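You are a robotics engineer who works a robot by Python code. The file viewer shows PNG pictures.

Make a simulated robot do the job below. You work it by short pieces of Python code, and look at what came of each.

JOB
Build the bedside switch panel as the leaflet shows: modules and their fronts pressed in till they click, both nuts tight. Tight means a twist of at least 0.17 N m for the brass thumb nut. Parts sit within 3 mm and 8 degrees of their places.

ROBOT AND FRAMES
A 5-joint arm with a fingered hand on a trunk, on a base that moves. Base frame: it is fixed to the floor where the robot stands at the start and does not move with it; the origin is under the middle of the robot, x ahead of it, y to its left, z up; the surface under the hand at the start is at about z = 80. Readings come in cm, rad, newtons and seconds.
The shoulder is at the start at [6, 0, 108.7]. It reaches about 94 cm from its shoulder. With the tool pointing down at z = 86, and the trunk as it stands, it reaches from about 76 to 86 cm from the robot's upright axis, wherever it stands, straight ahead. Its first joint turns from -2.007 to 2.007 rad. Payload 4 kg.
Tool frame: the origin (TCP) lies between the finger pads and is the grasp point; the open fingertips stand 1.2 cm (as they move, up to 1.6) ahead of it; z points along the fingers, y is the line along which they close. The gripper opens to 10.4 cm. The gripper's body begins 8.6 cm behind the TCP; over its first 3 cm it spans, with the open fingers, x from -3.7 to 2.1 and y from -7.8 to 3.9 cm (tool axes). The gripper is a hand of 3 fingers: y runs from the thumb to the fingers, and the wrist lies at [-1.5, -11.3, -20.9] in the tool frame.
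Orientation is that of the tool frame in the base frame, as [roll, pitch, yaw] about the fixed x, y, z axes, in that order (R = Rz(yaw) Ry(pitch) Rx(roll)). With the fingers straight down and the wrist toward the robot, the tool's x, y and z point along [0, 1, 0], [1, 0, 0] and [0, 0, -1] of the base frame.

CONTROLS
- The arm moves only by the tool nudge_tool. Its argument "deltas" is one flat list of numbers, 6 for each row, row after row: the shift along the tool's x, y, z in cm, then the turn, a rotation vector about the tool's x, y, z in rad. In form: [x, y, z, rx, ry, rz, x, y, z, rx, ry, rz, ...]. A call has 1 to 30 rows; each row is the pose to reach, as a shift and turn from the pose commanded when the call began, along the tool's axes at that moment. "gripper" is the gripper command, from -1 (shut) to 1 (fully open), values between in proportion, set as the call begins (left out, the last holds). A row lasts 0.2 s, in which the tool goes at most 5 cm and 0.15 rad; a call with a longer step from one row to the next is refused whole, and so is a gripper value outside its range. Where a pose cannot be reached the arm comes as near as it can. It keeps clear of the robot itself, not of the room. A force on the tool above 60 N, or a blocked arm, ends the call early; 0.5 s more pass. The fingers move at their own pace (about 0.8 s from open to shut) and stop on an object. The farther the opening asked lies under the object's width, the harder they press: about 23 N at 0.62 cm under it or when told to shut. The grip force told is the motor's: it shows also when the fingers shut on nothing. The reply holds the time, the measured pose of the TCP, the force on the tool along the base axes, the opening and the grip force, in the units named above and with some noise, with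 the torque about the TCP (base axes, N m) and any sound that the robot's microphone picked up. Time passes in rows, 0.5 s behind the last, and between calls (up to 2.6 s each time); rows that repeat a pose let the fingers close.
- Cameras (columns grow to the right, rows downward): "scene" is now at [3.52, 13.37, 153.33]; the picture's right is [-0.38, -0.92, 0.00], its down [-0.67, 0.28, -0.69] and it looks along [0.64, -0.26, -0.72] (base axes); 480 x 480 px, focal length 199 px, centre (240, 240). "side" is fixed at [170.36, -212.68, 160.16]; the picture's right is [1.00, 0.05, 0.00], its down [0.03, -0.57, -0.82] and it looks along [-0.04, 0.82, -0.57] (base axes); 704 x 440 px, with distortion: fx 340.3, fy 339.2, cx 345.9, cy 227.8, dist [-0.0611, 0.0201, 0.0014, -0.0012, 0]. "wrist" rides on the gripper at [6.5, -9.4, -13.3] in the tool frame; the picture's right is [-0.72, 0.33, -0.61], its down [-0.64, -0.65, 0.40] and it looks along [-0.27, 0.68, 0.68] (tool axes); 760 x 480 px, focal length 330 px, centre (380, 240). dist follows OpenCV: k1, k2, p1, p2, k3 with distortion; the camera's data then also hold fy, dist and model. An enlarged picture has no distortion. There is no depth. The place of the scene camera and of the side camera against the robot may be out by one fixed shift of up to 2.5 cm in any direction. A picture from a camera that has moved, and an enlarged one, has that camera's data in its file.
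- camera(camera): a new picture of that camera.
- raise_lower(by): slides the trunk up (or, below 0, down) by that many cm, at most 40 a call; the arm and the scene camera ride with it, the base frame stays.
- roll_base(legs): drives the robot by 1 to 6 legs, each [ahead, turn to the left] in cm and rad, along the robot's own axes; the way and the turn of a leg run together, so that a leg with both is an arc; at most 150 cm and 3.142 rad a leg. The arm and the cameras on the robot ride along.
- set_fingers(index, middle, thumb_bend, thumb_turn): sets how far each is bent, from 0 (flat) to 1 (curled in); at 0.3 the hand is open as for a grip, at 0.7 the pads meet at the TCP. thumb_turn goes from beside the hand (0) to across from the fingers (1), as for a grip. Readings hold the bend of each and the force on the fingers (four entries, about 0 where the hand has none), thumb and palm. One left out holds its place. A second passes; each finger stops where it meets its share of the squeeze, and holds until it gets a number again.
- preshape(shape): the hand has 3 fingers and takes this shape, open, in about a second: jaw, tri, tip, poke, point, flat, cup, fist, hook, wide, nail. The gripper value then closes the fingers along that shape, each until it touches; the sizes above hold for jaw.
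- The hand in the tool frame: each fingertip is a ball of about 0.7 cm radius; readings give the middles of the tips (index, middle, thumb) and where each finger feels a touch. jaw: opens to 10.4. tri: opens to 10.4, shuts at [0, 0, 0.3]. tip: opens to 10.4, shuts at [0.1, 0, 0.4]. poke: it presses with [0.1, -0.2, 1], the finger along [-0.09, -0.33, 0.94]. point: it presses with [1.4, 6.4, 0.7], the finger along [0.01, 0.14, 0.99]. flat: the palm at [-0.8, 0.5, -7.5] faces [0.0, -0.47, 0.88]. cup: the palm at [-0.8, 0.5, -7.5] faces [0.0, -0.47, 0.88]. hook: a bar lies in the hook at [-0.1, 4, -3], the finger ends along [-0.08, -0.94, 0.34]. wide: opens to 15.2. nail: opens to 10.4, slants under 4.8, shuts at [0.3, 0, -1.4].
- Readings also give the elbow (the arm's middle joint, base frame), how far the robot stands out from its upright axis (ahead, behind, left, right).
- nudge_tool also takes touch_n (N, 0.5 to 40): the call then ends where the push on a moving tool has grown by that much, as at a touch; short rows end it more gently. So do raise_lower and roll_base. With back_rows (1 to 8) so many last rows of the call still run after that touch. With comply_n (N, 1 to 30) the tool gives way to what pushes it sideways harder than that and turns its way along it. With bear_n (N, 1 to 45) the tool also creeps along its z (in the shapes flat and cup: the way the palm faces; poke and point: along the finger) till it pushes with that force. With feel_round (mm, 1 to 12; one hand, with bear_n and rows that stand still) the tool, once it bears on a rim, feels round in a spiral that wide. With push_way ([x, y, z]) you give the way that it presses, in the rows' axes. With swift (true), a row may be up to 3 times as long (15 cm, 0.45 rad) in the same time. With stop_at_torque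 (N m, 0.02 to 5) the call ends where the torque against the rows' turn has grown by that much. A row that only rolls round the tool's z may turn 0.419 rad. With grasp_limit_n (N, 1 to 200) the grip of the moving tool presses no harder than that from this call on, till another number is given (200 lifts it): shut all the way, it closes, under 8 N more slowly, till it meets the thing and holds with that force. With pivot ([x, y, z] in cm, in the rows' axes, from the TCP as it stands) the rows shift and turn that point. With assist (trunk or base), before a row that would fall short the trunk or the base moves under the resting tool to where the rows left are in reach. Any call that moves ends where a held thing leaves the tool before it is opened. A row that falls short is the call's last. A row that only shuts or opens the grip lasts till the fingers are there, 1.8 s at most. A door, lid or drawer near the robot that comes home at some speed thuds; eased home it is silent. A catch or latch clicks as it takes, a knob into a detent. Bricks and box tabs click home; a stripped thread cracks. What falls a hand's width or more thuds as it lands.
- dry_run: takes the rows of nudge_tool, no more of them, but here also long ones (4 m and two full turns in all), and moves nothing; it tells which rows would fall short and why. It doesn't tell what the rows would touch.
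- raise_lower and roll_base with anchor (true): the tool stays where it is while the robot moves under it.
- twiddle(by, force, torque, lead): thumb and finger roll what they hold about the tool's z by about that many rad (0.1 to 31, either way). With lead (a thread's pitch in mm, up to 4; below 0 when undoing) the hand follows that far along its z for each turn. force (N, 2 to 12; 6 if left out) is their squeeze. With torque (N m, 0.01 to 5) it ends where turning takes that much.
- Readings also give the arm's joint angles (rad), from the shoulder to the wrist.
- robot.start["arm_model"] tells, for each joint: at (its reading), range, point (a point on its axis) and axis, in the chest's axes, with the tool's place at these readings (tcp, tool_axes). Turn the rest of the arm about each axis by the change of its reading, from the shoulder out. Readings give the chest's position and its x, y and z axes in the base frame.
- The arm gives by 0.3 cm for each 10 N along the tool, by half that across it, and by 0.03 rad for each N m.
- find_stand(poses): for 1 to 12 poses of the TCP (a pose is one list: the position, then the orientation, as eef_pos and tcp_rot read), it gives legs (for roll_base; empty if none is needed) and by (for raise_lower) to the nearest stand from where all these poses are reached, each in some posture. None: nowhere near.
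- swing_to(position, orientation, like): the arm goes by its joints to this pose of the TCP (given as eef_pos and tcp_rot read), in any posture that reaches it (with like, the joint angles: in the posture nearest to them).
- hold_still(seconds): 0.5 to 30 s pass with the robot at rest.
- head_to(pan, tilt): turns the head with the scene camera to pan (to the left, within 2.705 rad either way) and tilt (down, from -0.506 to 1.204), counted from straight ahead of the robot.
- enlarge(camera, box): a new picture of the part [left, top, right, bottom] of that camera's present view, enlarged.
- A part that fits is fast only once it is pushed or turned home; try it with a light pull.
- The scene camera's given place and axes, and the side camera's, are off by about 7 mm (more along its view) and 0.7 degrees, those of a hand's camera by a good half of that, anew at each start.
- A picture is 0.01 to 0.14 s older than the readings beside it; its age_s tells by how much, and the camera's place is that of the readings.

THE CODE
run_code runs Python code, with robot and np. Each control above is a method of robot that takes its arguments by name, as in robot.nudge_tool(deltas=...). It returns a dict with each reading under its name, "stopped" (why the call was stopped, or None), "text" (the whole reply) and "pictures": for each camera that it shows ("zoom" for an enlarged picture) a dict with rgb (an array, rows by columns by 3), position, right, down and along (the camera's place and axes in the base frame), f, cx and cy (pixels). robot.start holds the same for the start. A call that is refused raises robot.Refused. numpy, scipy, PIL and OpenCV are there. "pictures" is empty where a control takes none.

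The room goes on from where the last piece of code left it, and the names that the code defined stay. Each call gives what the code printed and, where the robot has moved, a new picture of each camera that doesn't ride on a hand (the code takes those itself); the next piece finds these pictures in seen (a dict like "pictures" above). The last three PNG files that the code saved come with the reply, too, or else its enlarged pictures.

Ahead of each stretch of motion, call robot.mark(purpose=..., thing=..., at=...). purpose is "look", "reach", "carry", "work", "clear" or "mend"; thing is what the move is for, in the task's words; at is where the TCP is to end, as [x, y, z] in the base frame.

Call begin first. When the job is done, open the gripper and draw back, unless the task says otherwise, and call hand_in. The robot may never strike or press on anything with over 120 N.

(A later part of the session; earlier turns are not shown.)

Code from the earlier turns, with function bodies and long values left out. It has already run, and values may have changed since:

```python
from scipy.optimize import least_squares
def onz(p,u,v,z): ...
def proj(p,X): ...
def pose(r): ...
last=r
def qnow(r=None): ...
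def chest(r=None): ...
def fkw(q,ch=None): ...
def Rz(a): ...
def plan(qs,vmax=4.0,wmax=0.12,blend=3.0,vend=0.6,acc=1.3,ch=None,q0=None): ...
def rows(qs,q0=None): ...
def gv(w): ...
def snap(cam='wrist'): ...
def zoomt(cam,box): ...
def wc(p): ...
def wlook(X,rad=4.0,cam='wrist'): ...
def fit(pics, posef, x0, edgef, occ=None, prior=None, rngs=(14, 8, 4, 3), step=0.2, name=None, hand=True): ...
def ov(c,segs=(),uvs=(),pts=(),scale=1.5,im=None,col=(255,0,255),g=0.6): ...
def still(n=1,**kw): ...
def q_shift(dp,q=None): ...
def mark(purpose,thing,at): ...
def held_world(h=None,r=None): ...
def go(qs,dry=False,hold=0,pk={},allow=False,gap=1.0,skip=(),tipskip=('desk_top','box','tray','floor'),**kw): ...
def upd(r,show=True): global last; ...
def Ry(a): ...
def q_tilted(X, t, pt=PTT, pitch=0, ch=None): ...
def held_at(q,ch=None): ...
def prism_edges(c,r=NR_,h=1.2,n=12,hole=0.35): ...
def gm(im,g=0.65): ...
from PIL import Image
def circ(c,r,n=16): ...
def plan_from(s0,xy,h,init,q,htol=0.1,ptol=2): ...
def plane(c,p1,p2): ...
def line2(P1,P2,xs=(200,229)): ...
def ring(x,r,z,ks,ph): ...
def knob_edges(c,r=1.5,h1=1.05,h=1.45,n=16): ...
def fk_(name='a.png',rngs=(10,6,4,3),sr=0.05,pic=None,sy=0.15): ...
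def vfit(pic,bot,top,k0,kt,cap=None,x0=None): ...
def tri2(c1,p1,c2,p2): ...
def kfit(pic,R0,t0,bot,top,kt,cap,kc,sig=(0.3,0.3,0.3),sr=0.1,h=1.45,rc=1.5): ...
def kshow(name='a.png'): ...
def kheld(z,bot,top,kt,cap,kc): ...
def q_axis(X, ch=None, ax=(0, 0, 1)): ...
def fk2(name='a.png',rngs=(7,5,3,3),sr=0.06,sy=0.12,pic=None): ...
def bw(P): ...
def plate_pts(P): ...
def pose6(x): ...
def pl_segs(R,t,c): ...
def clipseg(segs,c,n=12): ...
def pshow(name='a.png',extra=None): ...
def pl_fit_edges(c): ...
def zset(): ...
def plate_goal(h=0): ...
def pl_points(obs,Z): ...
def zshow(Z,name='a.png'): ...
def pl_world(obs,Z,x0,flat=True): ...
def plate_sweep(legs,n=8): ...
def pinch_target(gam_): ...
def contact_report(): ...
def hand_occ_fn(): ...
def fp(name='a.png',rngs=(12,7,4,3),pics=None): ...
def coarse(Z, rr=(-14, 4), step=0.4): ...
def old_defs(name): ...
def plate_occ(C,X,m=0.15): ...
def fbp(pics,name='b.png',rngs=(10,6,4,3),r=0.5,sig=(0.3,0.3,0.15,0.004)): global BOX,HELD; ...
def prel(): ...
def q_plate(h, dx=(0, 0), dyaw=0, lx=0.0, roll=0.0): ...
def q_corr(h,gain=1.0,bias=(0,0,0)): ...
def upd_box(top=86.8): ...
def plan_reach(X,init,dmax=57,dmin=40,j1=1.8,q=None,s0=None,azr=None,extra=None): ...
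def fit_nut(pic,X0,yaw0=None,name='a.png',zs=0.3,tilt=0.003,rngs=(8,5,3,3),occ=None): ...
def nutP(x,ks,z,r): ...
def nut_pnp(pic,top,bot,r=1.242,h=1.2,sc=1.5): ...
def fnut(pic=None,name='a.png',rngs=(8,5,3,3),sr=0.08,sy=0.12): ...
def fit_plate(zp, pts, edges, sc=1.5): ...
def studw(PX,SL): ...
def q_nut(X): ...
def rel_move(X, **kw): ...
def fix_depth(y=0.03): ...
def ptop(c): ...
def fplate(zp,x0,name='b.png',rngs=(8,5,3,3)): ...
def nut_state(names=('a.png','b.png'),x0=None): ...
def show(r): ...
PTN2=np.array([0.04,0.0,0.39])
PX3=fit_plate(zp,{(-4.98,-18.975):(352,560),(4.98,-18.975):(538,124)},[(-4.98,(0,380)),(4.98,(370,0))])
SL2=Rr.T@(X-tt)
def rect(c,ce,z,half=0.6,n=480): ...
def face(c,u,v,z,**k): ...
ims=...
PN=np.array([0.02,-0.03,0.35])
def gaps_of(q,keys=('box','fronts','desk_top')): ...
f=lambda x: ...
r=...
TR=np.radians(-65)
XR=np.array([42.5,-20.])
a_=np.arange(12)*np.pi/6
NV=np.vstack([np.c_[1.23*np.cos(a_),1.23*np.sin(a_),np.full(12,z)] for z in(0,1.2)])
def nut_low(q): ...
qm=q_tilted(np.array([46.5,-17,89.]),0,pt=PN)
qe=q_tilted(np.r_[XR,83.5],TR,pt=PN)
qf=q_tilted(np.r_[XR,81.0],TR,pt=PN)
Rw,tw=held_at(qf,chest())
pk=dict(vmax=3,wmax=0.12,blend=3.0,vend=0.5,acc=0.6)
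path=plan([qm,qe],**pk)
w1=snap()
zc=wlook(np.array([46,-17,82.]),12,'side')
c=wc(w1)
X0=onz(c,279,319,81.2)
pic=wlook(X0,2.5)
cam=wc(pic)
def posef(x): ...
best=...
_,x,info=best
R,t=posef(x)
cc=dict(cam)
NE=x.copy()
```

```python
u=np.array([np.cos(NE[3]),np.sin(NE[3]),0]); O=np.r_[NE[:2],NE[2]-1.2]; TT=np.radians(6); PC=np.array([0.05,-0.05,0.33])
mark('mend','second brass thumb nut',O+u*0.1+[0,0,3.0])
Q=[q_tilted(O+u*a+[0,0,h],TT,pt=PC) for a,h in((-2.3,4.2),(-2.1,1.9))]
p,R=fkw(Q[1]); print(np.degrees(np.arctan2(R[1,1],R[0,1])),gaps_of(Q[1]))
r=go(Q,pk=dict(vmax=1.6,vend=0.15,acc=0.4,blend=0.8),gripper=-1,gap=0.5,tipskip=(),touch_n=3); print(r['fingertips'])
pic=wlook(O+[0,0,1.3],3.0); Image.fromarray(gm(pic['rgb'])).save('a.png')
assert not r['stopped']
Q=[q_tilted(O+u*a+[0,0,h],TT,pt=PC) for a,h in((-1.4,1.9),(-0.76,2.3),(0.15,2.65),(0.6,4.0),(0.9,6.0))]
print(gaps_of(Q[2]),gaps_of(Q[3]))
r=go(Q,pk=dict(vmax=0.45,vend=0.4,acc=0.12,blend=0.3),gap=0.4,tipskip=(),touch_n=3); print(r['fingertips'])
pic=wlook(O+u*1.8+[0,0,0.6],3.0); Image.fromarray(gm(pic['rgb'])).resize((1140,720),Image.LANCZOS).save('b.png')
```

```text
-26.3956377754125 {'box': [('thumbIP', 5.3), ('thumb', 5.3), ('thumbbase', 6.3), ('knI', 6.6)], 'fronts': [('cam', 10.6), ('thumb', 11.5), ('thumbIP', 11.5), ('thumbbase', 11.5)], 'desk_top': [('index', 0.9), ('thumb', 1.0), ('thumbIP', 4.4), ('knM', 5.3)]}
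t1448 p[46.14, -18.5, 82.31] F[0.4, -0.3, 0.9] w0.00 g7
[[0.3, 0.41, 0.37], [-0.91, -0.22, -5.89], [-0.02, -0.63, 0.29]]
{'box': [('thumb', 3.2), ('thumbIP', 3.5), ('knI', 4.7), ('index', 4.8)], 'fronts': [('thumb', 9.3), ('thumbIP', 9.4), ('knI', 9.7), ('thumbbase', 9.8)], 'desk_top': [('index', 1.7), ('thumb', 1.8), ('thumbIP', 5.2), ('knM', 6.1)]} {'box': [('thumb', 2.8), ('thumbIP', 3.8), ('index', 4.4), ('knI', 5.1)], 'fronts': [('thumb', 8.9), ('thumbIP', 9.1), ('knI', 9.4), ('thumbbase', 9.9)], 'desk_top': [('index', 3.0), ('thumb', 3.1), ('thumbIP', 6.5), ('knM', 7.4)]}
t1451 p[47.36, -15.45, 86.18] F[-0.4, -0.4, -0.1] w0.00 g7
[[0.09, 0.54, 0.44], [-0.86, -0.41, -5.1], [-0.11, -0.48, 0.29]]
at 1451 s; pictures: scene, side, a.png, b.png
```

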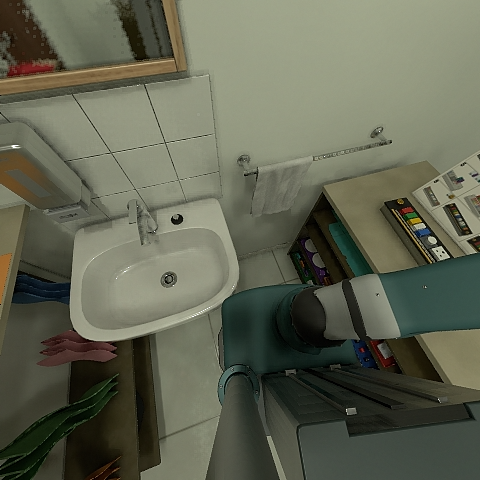

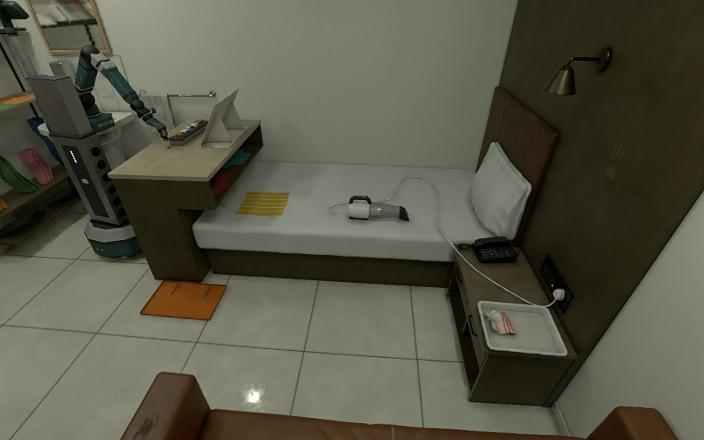

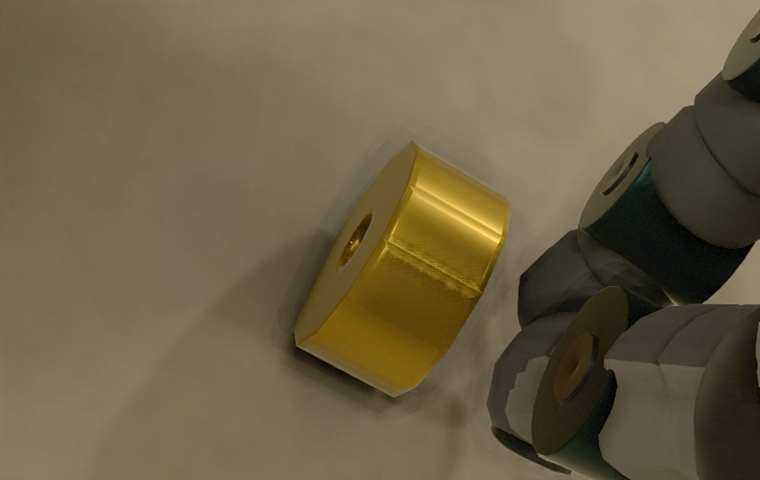

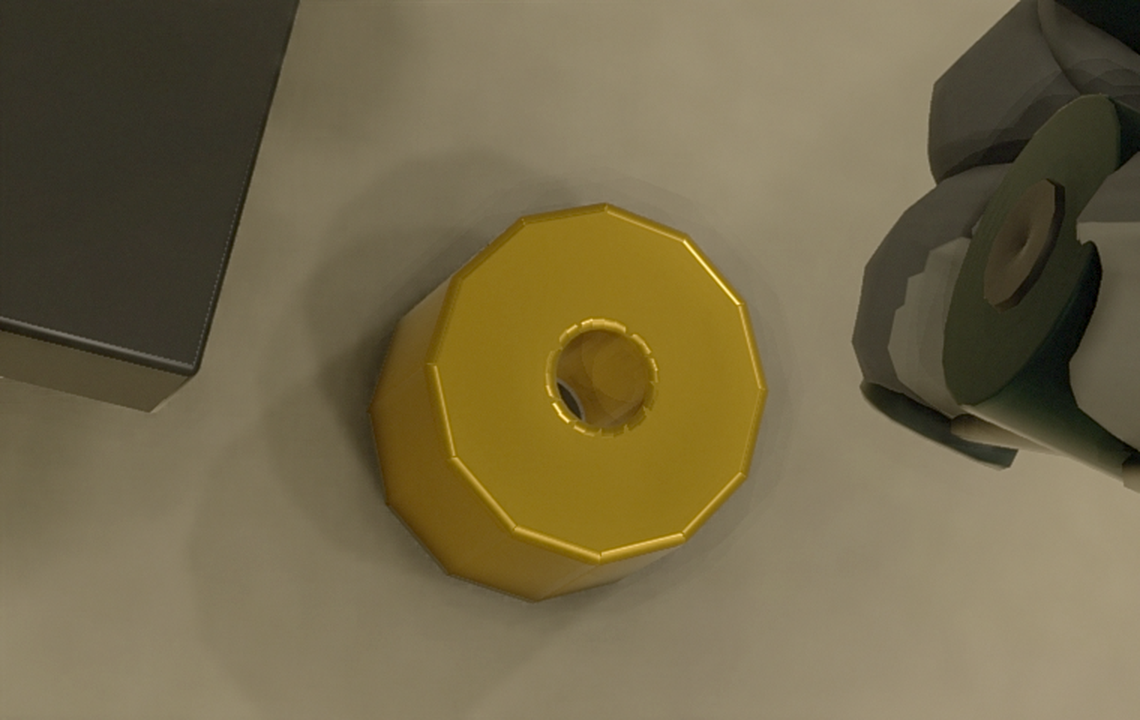

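```python
picF=pic; c=wc(pic); Vt=np.array([(606,203),(688,234),(746,301),(767,390),(748,476),(686,541),(598,563),(513,535),(450,459),(427,364),(452,274),(521,216)],float)/1.5; Bt=np.array([(397,322),(370,411),(386,504),(448,574),(536,601)],float)/1.5
P=np.array([onz(c,u_,v_,81.1) for u_,v_ in Vt]); ce=P.mean(0); a0=np.arctan2(P[0,1]-ce[1],P[0,0]-ce[0])
f=lambda x:np.r_[(proj(c,nutP(x,range(12),1.2,1.242))-Vt).ravel(),(proj(c,nutP(x,[10,9,8,7,6],0,1.242))-Bt).ravel()]
s=least_squares(f,np.r_[ce[:2],79.9,a0]); print(s.x.round(3),np.abs(s.fun).mean()); tB=s.x[:3].copy()
cF=dict(c); cF['rgb']=pic['rgb']
W=Image.new('RGB',(1440,480))
for i,m in enumerate([rect(cF,tB,tB[2]+1.2),ims[2],ims[0]]): W.paste(Image.fromarray(m),(i*480,0))
W.save('c.png')
qb=q_tilted(tB+[0,0,0.9],0,pt=PTN2); print(gaps_of(qb))
```

```text
[ 47.493 -14.505  80.109   0.101] 0.6483106621984907
{'box': [('knI', 1.4), ('thumb', 1.9), ('thumbIP', 2.0), ('index', 2.7)], 'fronts': [('knI', 6.8), ('palmL', 7.2), ('thumb', 8.1), ('thumbIP', 8.1)], 'desk_top': [('index', 0.2), ('thumb', 0.3), ('thumbIP', 3.7), ('knI', 4.8)]}
at 1451 s; pictures: c.png
```

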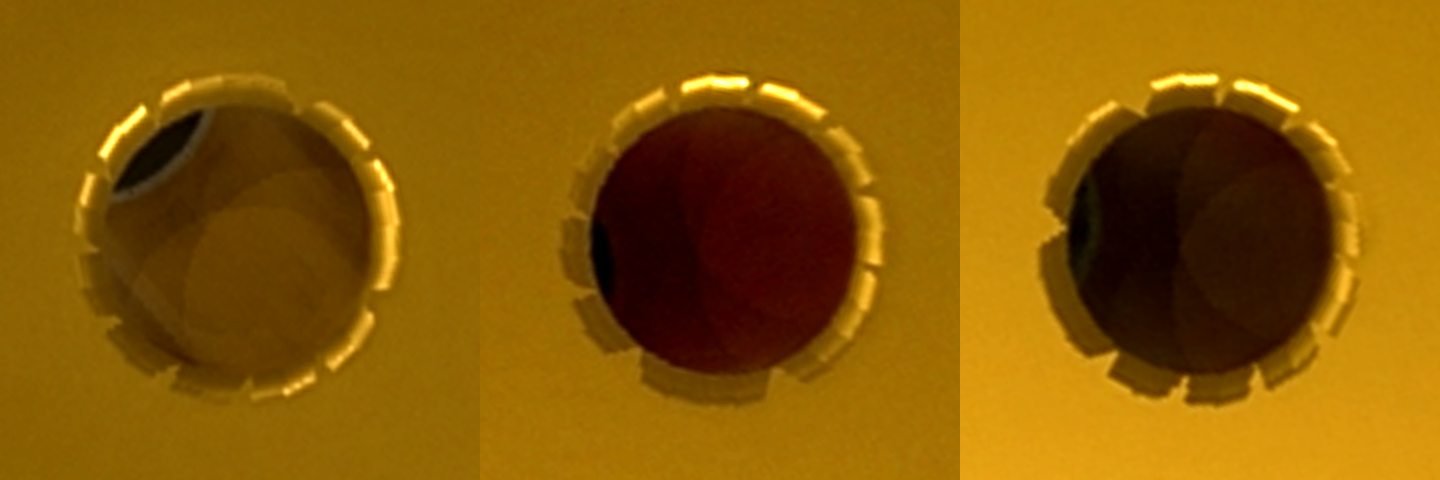

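```python
mark('reach','second brass thumb nut',tB+[0,0,1.25])
tB[:2]+=np.array([0.04,-0.03]); tB[2]=80.05
qb=q_tilted(tB+[0,0,0.88],0,pt=PTN2); qa=q_shift([0,0,2.4],qb); pb,Rb=fkw(qb)
r=go([qa,qb],gripper=gv(3.5),pk=dict(vmax=0.9,vend=0.1,acc=0.18,blend=0.8),touch_n=2.0,gap=0.5,tipskip=('desk_top',)); print(pose(r)[0]-pb,r['fingertips'])
p,R=pose(last); pic2=wlook(p+R@[0,0,0.6],2.6); Image.fromarray(gm(pic2['rgb'])).resize((1140,720),Image.LANCZOS).save('b.png')
HELD=dict(n='nutB',R=R.T@Rz(s.x[3]),t=np.array([0.04,0,1.27])); fnut(pic2,rngs=(24,14,8,5,3),sr=0.01,sy=0.3);
```

```text
t1454 p[47.77, -14.48, 81.28] F[1.1, 0.0, -0.1] w3.20 g0
[ 0.246  0.094 -0.04 ] [[0.0, 2.38, 0.42], [-0.93, -0.37, -4.71], [-0.01, -2.58, 0.32]]
held origin [-0.135  0.062  1.526] centre [-0.139  0.07   0.726] axis [-0.005  0.01  -1.   ] change [-0.18  0.07  0.26] [0.4 0.1 0.6] 186 0.9 [0.007 0.01  0.015 0.003 0.003 0.013]
at 1454 s; pictures: scene, side, b.png, a.png
```

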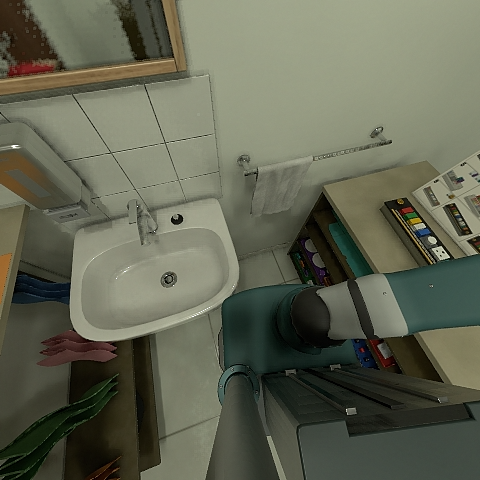

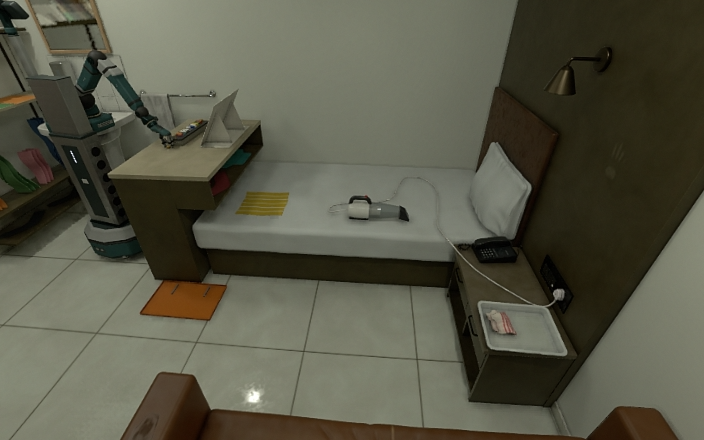

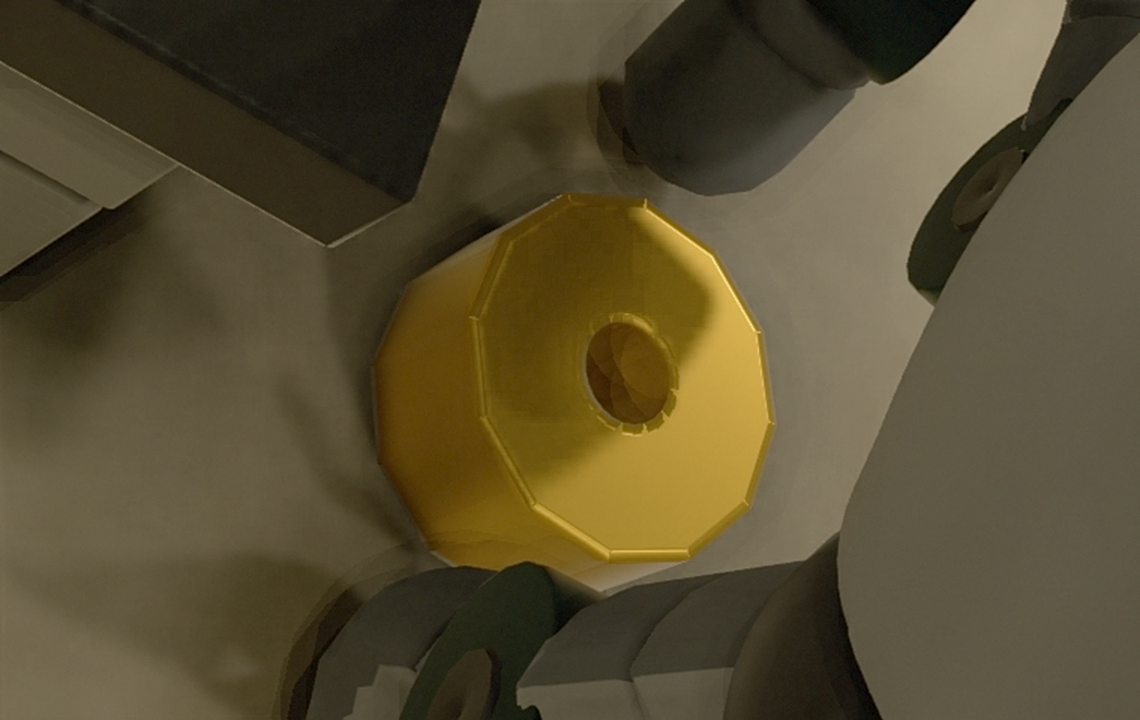

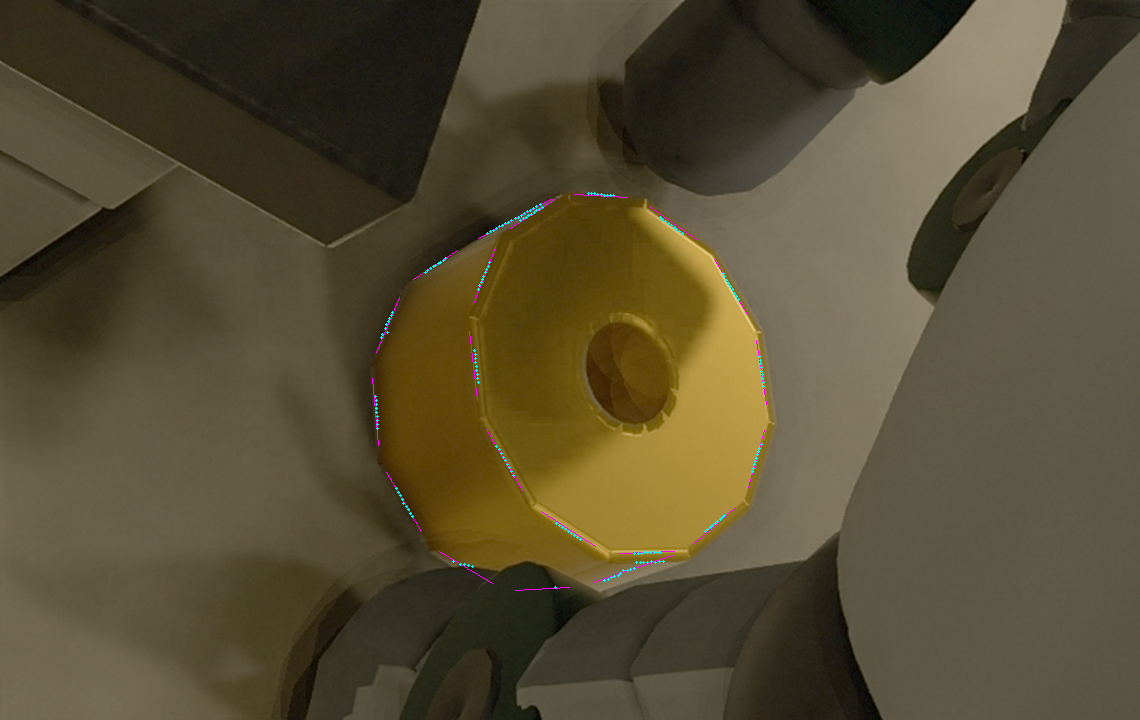

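```python
r=still(3,gripper=-1,grasp_limit_n=7); print(r['fingertips'],r['finger forces']); assert 1.5<r['width']<2.3
HELD['t']=np.array([0.03,0.0,1.25]); St=np.array([51.18,-9.40,85.78])
mark('carry','second brass thumb nut',St+[0,0,0.8])
d=St+[0,0,0.7]-held_world()[1]
Q=[q_shift([0,0,d[2]+0.3]),q_shift(d+[0,0,0.5]),q_shift(d)]
r=go(Q,pk=dict(vmax=1.6,vend=0.1,acc=0.35,blend=1.8),gap=0.5,tipskip=('desk_top',),hold=1); assert 1.5<r['width']<2.3
fnut(rngs=(14,8,5,3,3)); fix_depth(0.0)
zp=zoomt('wrist',[150,250,510,477]); Rr,tt=fplate(zp,PX3,rngs=(7,5,3,3)); Rw,tw=held_world(r=zp['read']); e=Rr.T@(tw-tt)-SL2; print('nut - stud top (plate frame)',e.round(3))
```

```text
t1456 p[47.77, -14.48, 81.26] F[-0.03, -0.05, 0.01] w1.92 g7 touch: [[-0.02, 1.03, 0.46], None, [0.01, -1.34, 0.35]]
[[0.0, 1.49, 0.32], [-0.85, -0.36, -5.48], [0.04, -1.87, 0.29]] [6.1, 0.0, 0.0, 0.1, 6.0, 0.0]
t1459 p[51.12, -9.54, 87.75] F[0.6, 0.4, -0.4] w1.92 g6 touch: [[0.01, 0.98, 0.46], None, [0.1, -1.36, 0.26]]
held origin [-0.073 -0.063  1.32 ] centre [-0.083 -0.053  0.52 ] axis [-0.012  0.012 -1.   ] change [-0.11 -0.06  0.07] [ 0.4 -0.   0.4] 122 0.91 [0.012 0.02  0.027 0.003 0.004 0.013]
origin [-0.111 -0.01   1.399]
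plate at stud [51.119 -9.444 84.893] yaw -4.54 [0.   0.01] 100 1.0 [0.011 0.03  0.04  0.001 0.004 0.004]
nut - stud top (plate frame) [-0.132 -0.24   0.459]
at 1459 s; pictures: scene, side, a.png, b.png
```

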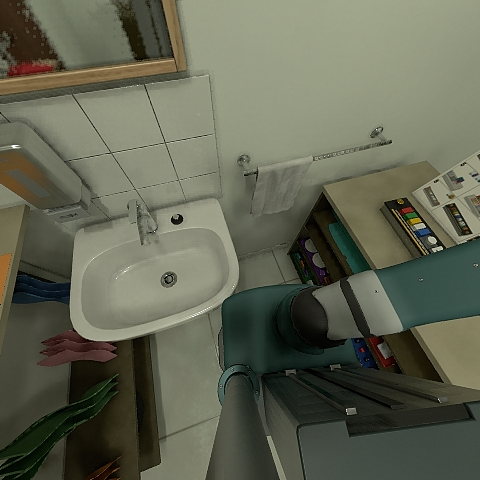

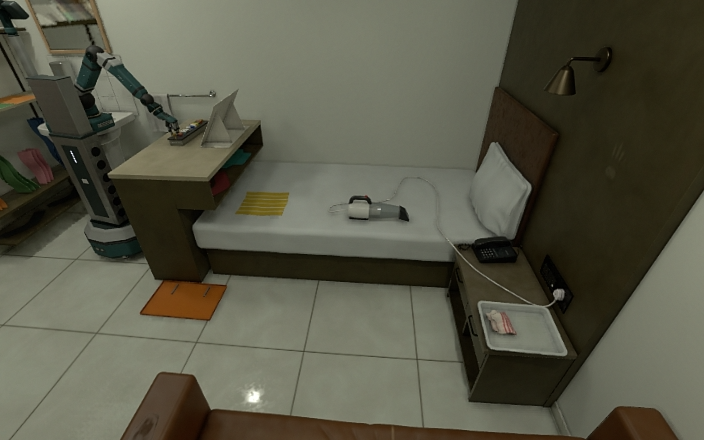

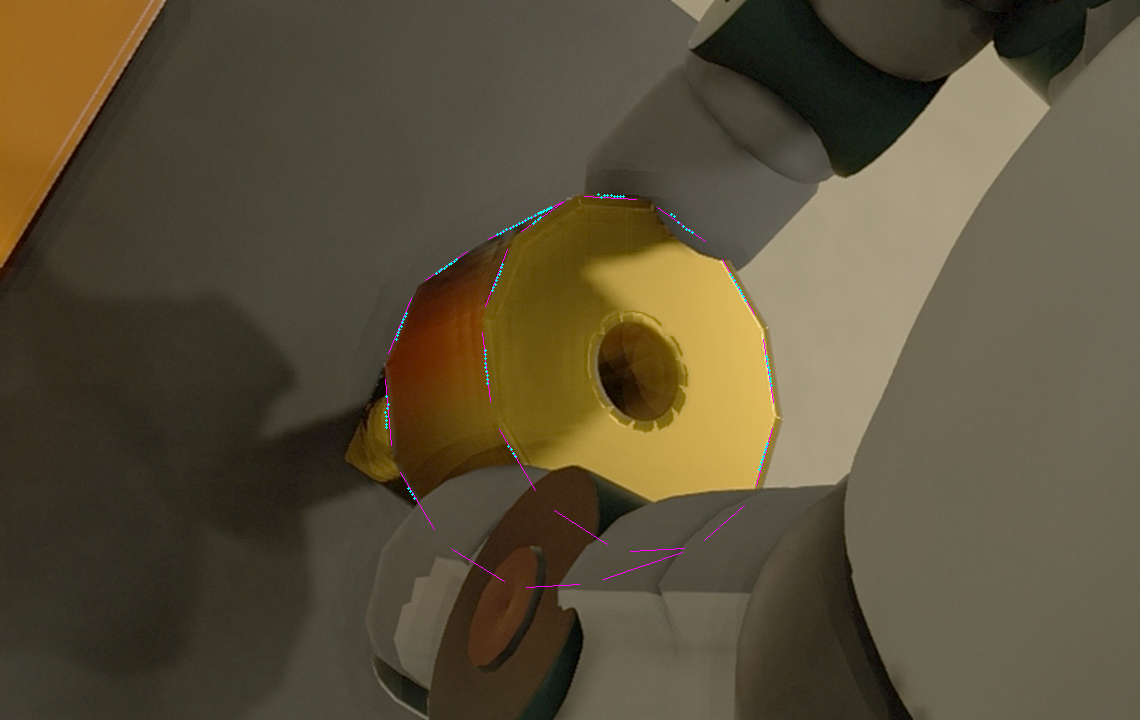

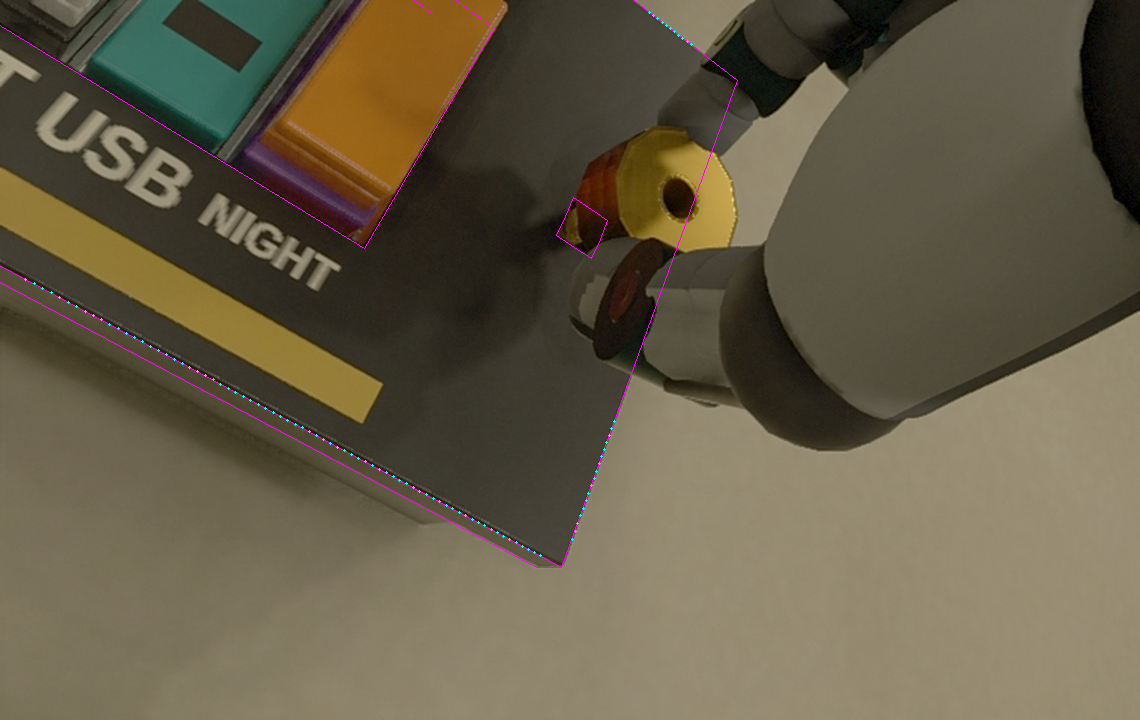

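```python
fix_depth(-0.16); Rw,tw=held_world(r=zp['read']); e=Rr.T@(tw-tt)-SL2; print(e.round(3))
dd=Rr@(np.array([0.02,0.02,0])-e*[1,1,0]); z0=pose(last)[0][2]
r=go([q_shift(dd+[0,0,-(e[2]-0.35)]),q_shift(dd+[0,0,-(e[2]+0.9)])],pk=dict(vmax=0.13,vend=0.07,acc=0.07,blend=0.1),gap=-9,skip=('box',),touch_n=2.0); show(r)
fnut(); fix_depth(-0.16)
zp=zoomt('wrist',[150,250,510,477]); Rr,tt=fplate(zp,PX3,rngs=(7,5,3,3)); Rw,tw=held_world(r=zp['read']); e=Rr.T@(tw-tt)-SL2; print('nut - stud top (plate frame)',e.round(3),pose(r)[0][2]-z0)
```

```text
origin [ 0.002 -0.17   1.162]
[-0.286 -0.118  0.695]
t1462 p[51.33, -9.41, 86.45] F[-0.3, 0.1, 1.0] w1.94 g7 touch: [[-0.04, 1.0, 0.41], None, [0.09, -1.29, 0.29]] stopped: stopped in row 14: the force on the tool changed by as much as was asked; the commanded pose now lies on the r
contact_force: [-0.3, 0.1, 1.0]
moment: [0.01, 0.0, 0.0]
finger forces: [6.0, 0.0, 0.2, 0.0, 6.6, 0.0]
fingertips: [[0.0, 1.49, 0.32], [-0.78, -0.32, -5.9], [0.0, -1.97, 0.3]]
touch: [[-0.04, 1.0, 0.41], -, [0.09, -1.29, 0.29]]
joints allow a turn about the tool's z of: [0.0, 0.0]
stops so far: 2
stopped in row 14: the force on the tool changed by as much as was asked; the commanded pose now lies on the row's line, as far along as the tool got
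held origin [-0.086 -0.094  1.288] centre [-0.086 -0.076  0.489] axis [ 0.001  0.023 -1.   ] change [-0.08  0.08  0.13] [-0.5  0.8 -0.2] 126 0.94 [0.009 0.016 0.022 0.003 0.005 0.014]
origin [-0.027 -0.178  1.164]
plate at stud [51.062 -9.46  84.923] yaw -4.58 [0.03 0.05] 96 1.0 [0.012 0.032 0.049 0.001 0.004 0.003]
nut - stud top (plate frame) [-0.042  0.023 -0.637] -1.2999999999999972
at 1462 s; pictures: scene, side, a.png, b.png
```

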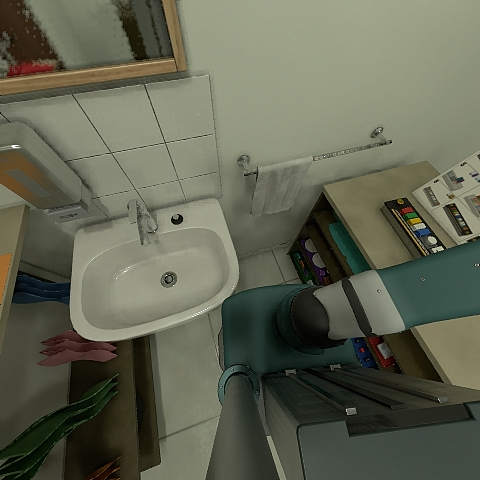

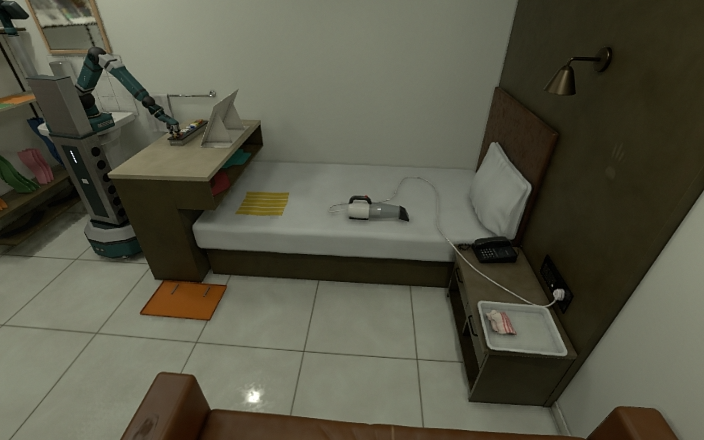

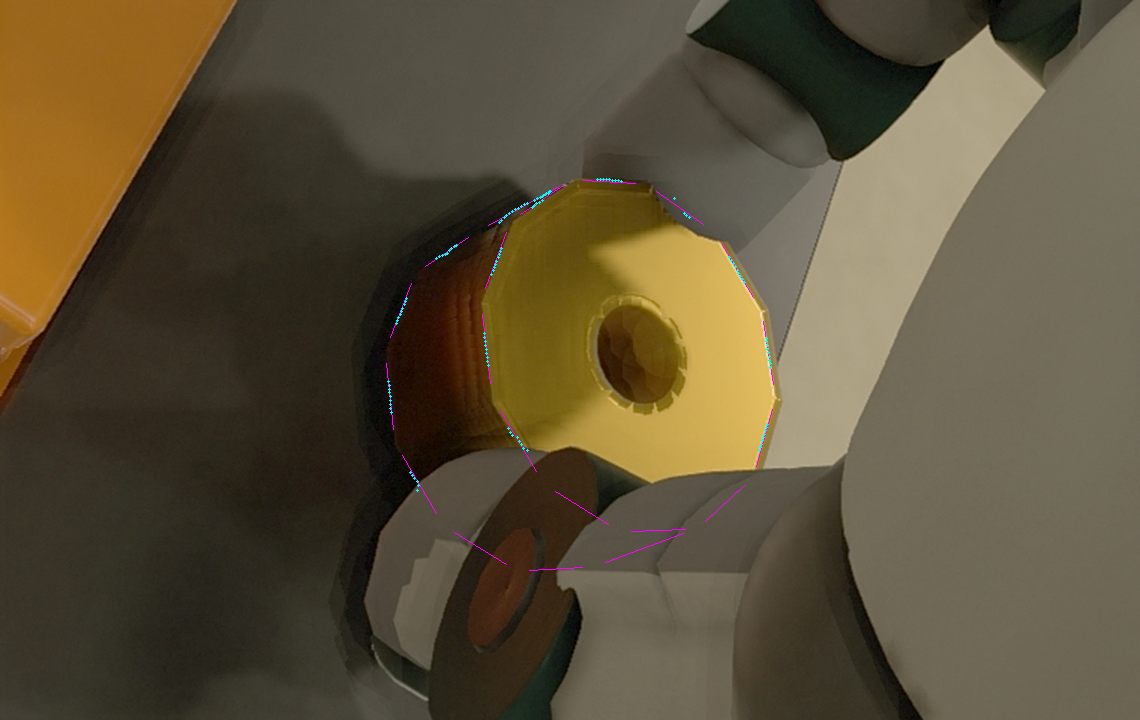

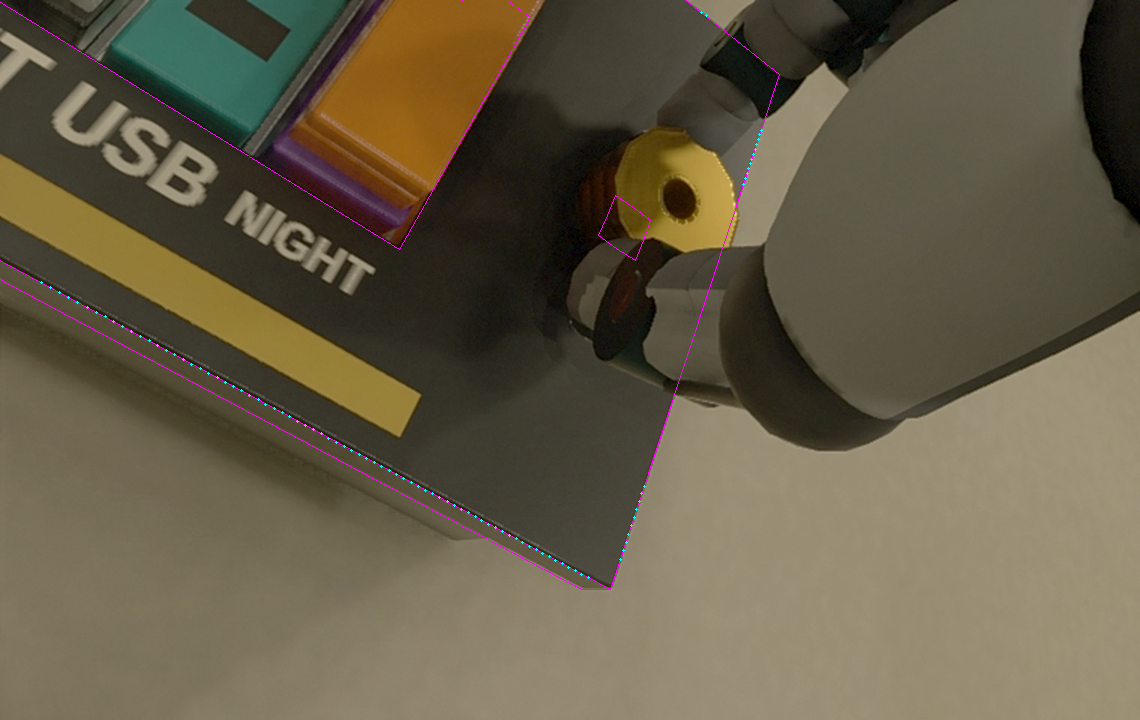

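```python
mark('work','second brass thumb nut',pose(last)[0]-[0,0,0.3])
r=upd(robot.twiddle(by=12.6,force=8,torque=0.11,lead=1.0)); show(r)
p,R=pose(last); pic=wlook(p+R@[0,0,0.6],2.6); Image.fromarray(gm(pic['rgb'])).resize((1140,720),Image.LANCZOS).save('a.png')
HELD=None
zp=zoomt('wrist',[150,250,510,477]); Rr,tt=fplate(zp,PX3,rngs=(7,5,3,3))
```

```text
t1502 p[51.34, -9.51, 86.2] F[-0.6, 0.5, 0.0] w2.42 g0
contact_force: [-0.6, 0.5, 0.0]
moment: [-0.01, -0.03, -0.02]
finger forces: [0.0, 0.0, 0.0, 0.1, 0.0, 0.0]
fingertips: [[0.73, 1.77, 0.38], [-0.8, -0.32, -5.08], [-0.76, -2.1, 0.32]]
stops so far: 2
fingers rolled: 12.671
strokes: 20
plate at stud [51.043 -9.52  84.888] yaw -4.58 [0.03 0.07] 119 1.0 [0.046 0.157 0.255 0.001 0.004 0.003]
at 1502 s; pictures: scene, side, a.png, b.png
```

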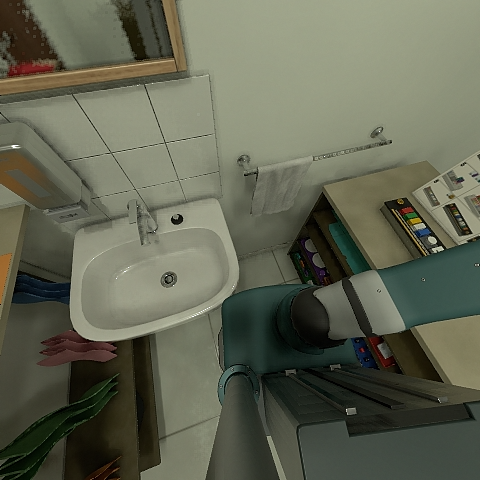

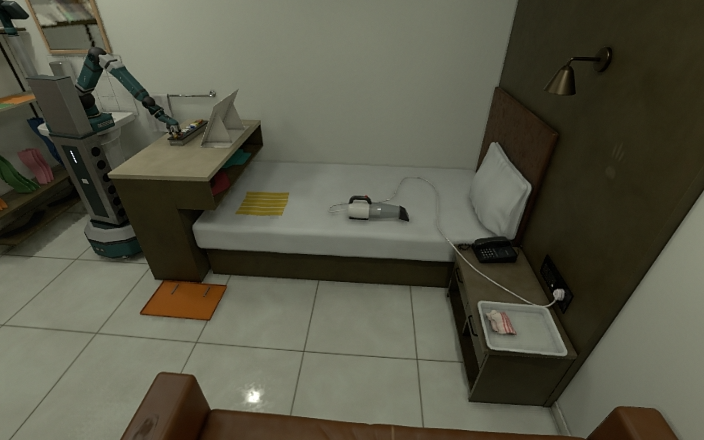

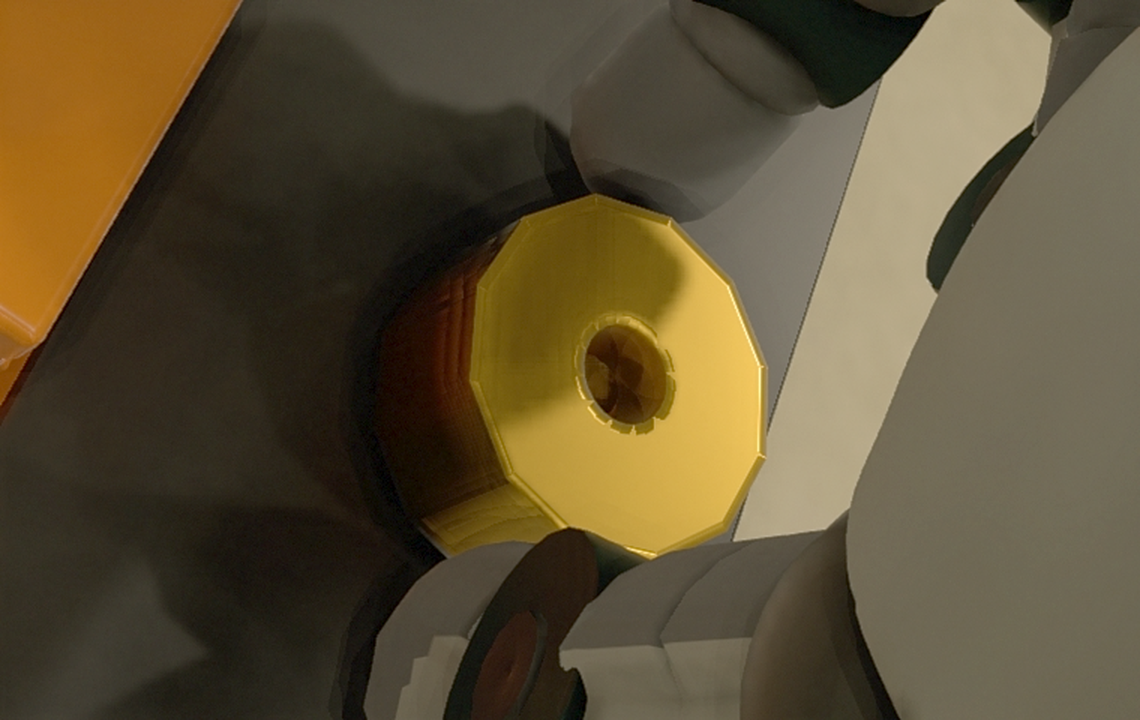

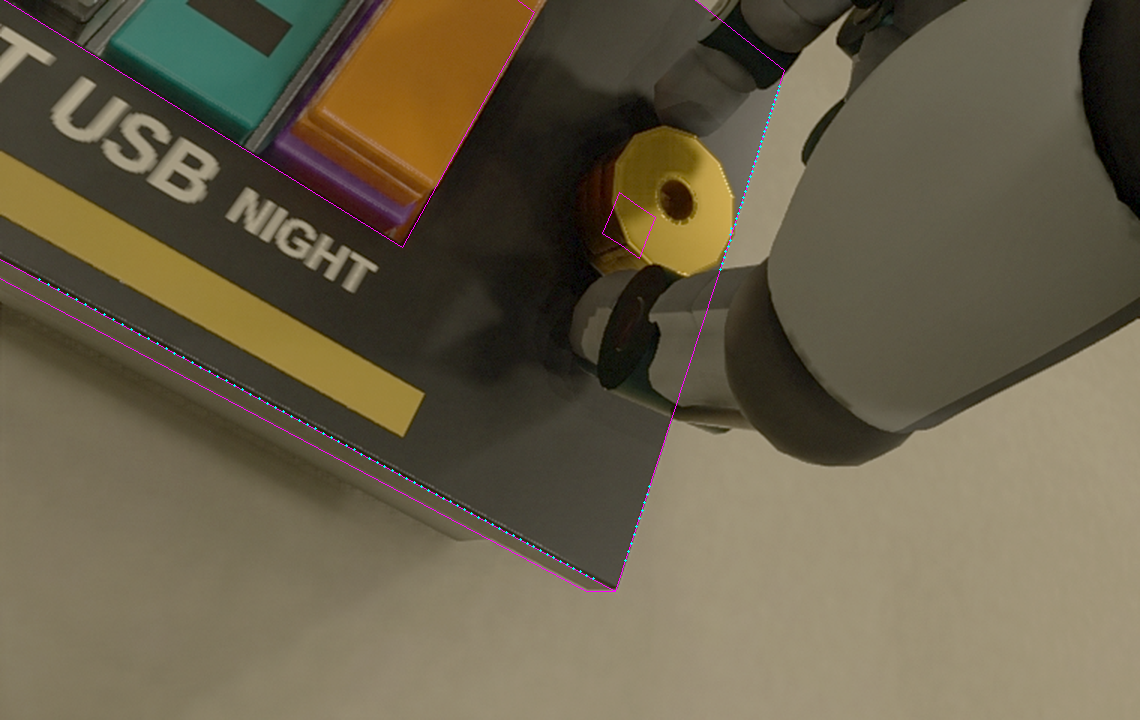

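```python
r=upd(robot.twiddle(by=18,force=8,torque=0.11,lead=0.4)); show(r)
p,R=pose(last); pic=wlook(p+R@[0,0,0.6],2.6); Image.fromarray(gm(pic['rgb'])).resize((1140,720),Image.LANCZOS).save('a.png')
```

```text
t1541 p[51.38, -9.43, 86.01] F[-1.0, -0.04, 3.82] w2.04 g9 touch: [[0.12, 1.25, 0.38], None, [0.08, -1.54, 0.57]] stopped: the wrist has no room to roll
contact_force: [-0.4, 1.1, 3.9]
mean force: [-1.0, -0.04, 3.82]
moment: [0.03, 0.07, -0.03]
finger forces: [9.0, 0.1, 0.1, 0.0, 12.1, 0.0]
fingertips: [[0.03, 1.66, 0.46], [-0.9, -0.22, -5.81], [0.02, -1.99, 0.31]]
touch: [[0.12, 1.25, 0.38], -, [0.08, -1.54, 0.57]]
stops so far: 2
fingers rolled: 10.507
strokes: 16
stopped: the wrist has no room to roll
at 1541 s; pictures: scene, side, a.png
```

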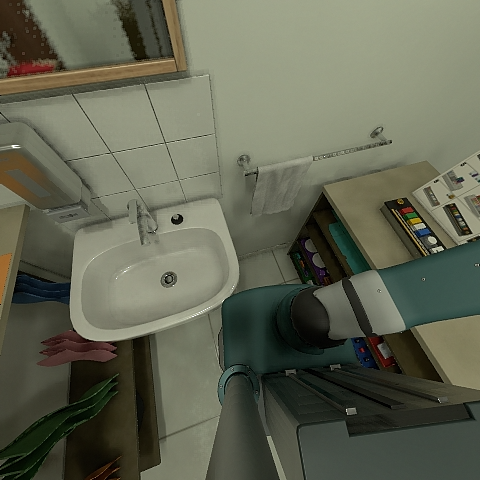

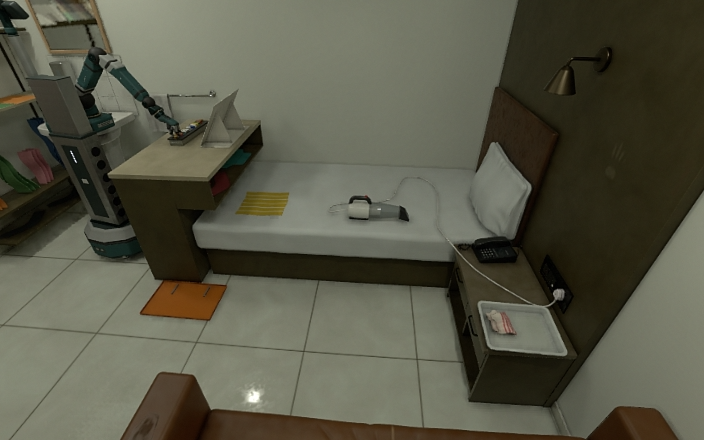

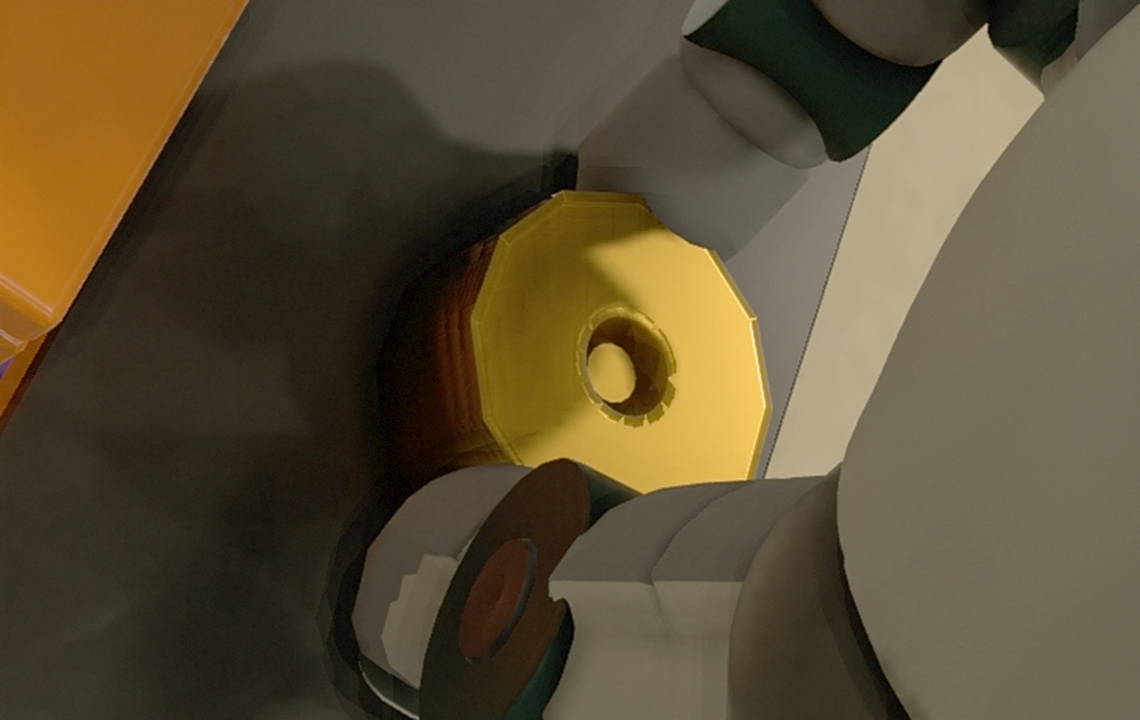

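```python
def yaw_of(R): return np.degrees(np.arctan2(R[1,1],R[0,1]))
def t_of(R): return np.degrees(np.arctan2(R[2,0],-R[2,2]))
def rep(r):
    p,R=pose(r); T=np.array(r['fingertips']); v=R@(T[0]-T[2]); print('   t %.1f yaw %.1f tips yaw %.1f'%(t_of(R),yaw_of(R),np.degrees(np.arctan2(v[1],v[0]))),'M',r['moment'],'ff',r['finger forces'],r['fingertips'])
def nut_yaw(X,name='a.png',y0=None):
    pic=wlook(X+[0,0,0.7],2.6); return pic
r=upd(robot.nudge_tool(deltas=[0,0,-0.14,0,0,0]+[0,0,-0.28,0,0,0]*3,gripper=-1,grasp_limit_n=20)); rep(r)
p,R=pose(r); T=np.array(r['fingertips']); PV=(T[0]+T[2])/2; XV=p+R@PV; print(PV,XV)
pics_t=[wlook(XV,2.6)]
def turn_to(t1,step=2.0,hold=2,**kw):
    t0=t_of(fkw(qnow())[1]); n=max(1,int(np.ceil(abs(t1-t0)/step))); ch=chest(); q0=qnow(); p,R=fkw(q0,ch); X=p+R@PV; pit=-np.arcsin(R[2,1])
    path=[q_tilted(X,np.radians(t),pt=PV,pitch=pit,ch=ch) for t in np.linspace(t0,t1,n+1)[1:]]; path+=[path[-1]]*hold
    t=robot.dry_run(deltas=rows(path)); assert 'every row is in reach' in t['text'],t['text']
    r=upd(robot.nudge_tool(deltas=rows(path),**kw)); rep(r); return r
r=turn_to(9)
pics_t.append(wlook(XV,2.6))
W=Image.new('RGB',(1520,480)); [W.paste(Image.fromarray(gm(z['rgb'])),(760*i,0)) for i,z in enumerate(pics_t[-2:])]; W.save('a.png')
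```

```text
t1542 p[51.27, -9.4, 86.19] F[-0.34, 2.24, -4.05] w1.93 g20 touch: [[0.38, 0.95, 0.36], None, [-0.03, -1.29, 0.3]]
   t -0.1 yaw -7.8 tips yaw 2.3 M [-0.02, -0.04, -0.1] ff [14.3, 0.0, 0.0, 0.0, 16.1, 0.0] [[0.68, 1.3, 0.38], [-0.71, -0.23, -5.94], [0.15, -1.65, 0.3]]
[ 0.415 -0.175  0.34 ] [51.154 -8.965 85.849]
t1544 p[51.41, -9.52, 86.38] F[0.6, 1.5, 2.3] w0.24 g1 touch: [None, None, [-0.24, -0.61, 0.31]] stopped: stopped in row 6: the held thing left the tool; the commanded pose is now the measured one
   t 8.3 yaw -19.6 tips yaw -23.9 M [0.05, -0.01, -0.04] ff [0.1, 0.0, 0.0, 0.0, 3.6, 0.1] [[0.13, 0.75, 0.33], [-0.79, -0.35, -4.74], [0.24, -0.54, 0.25]]
at 1544 s; pictures: scene, side, a.png
```

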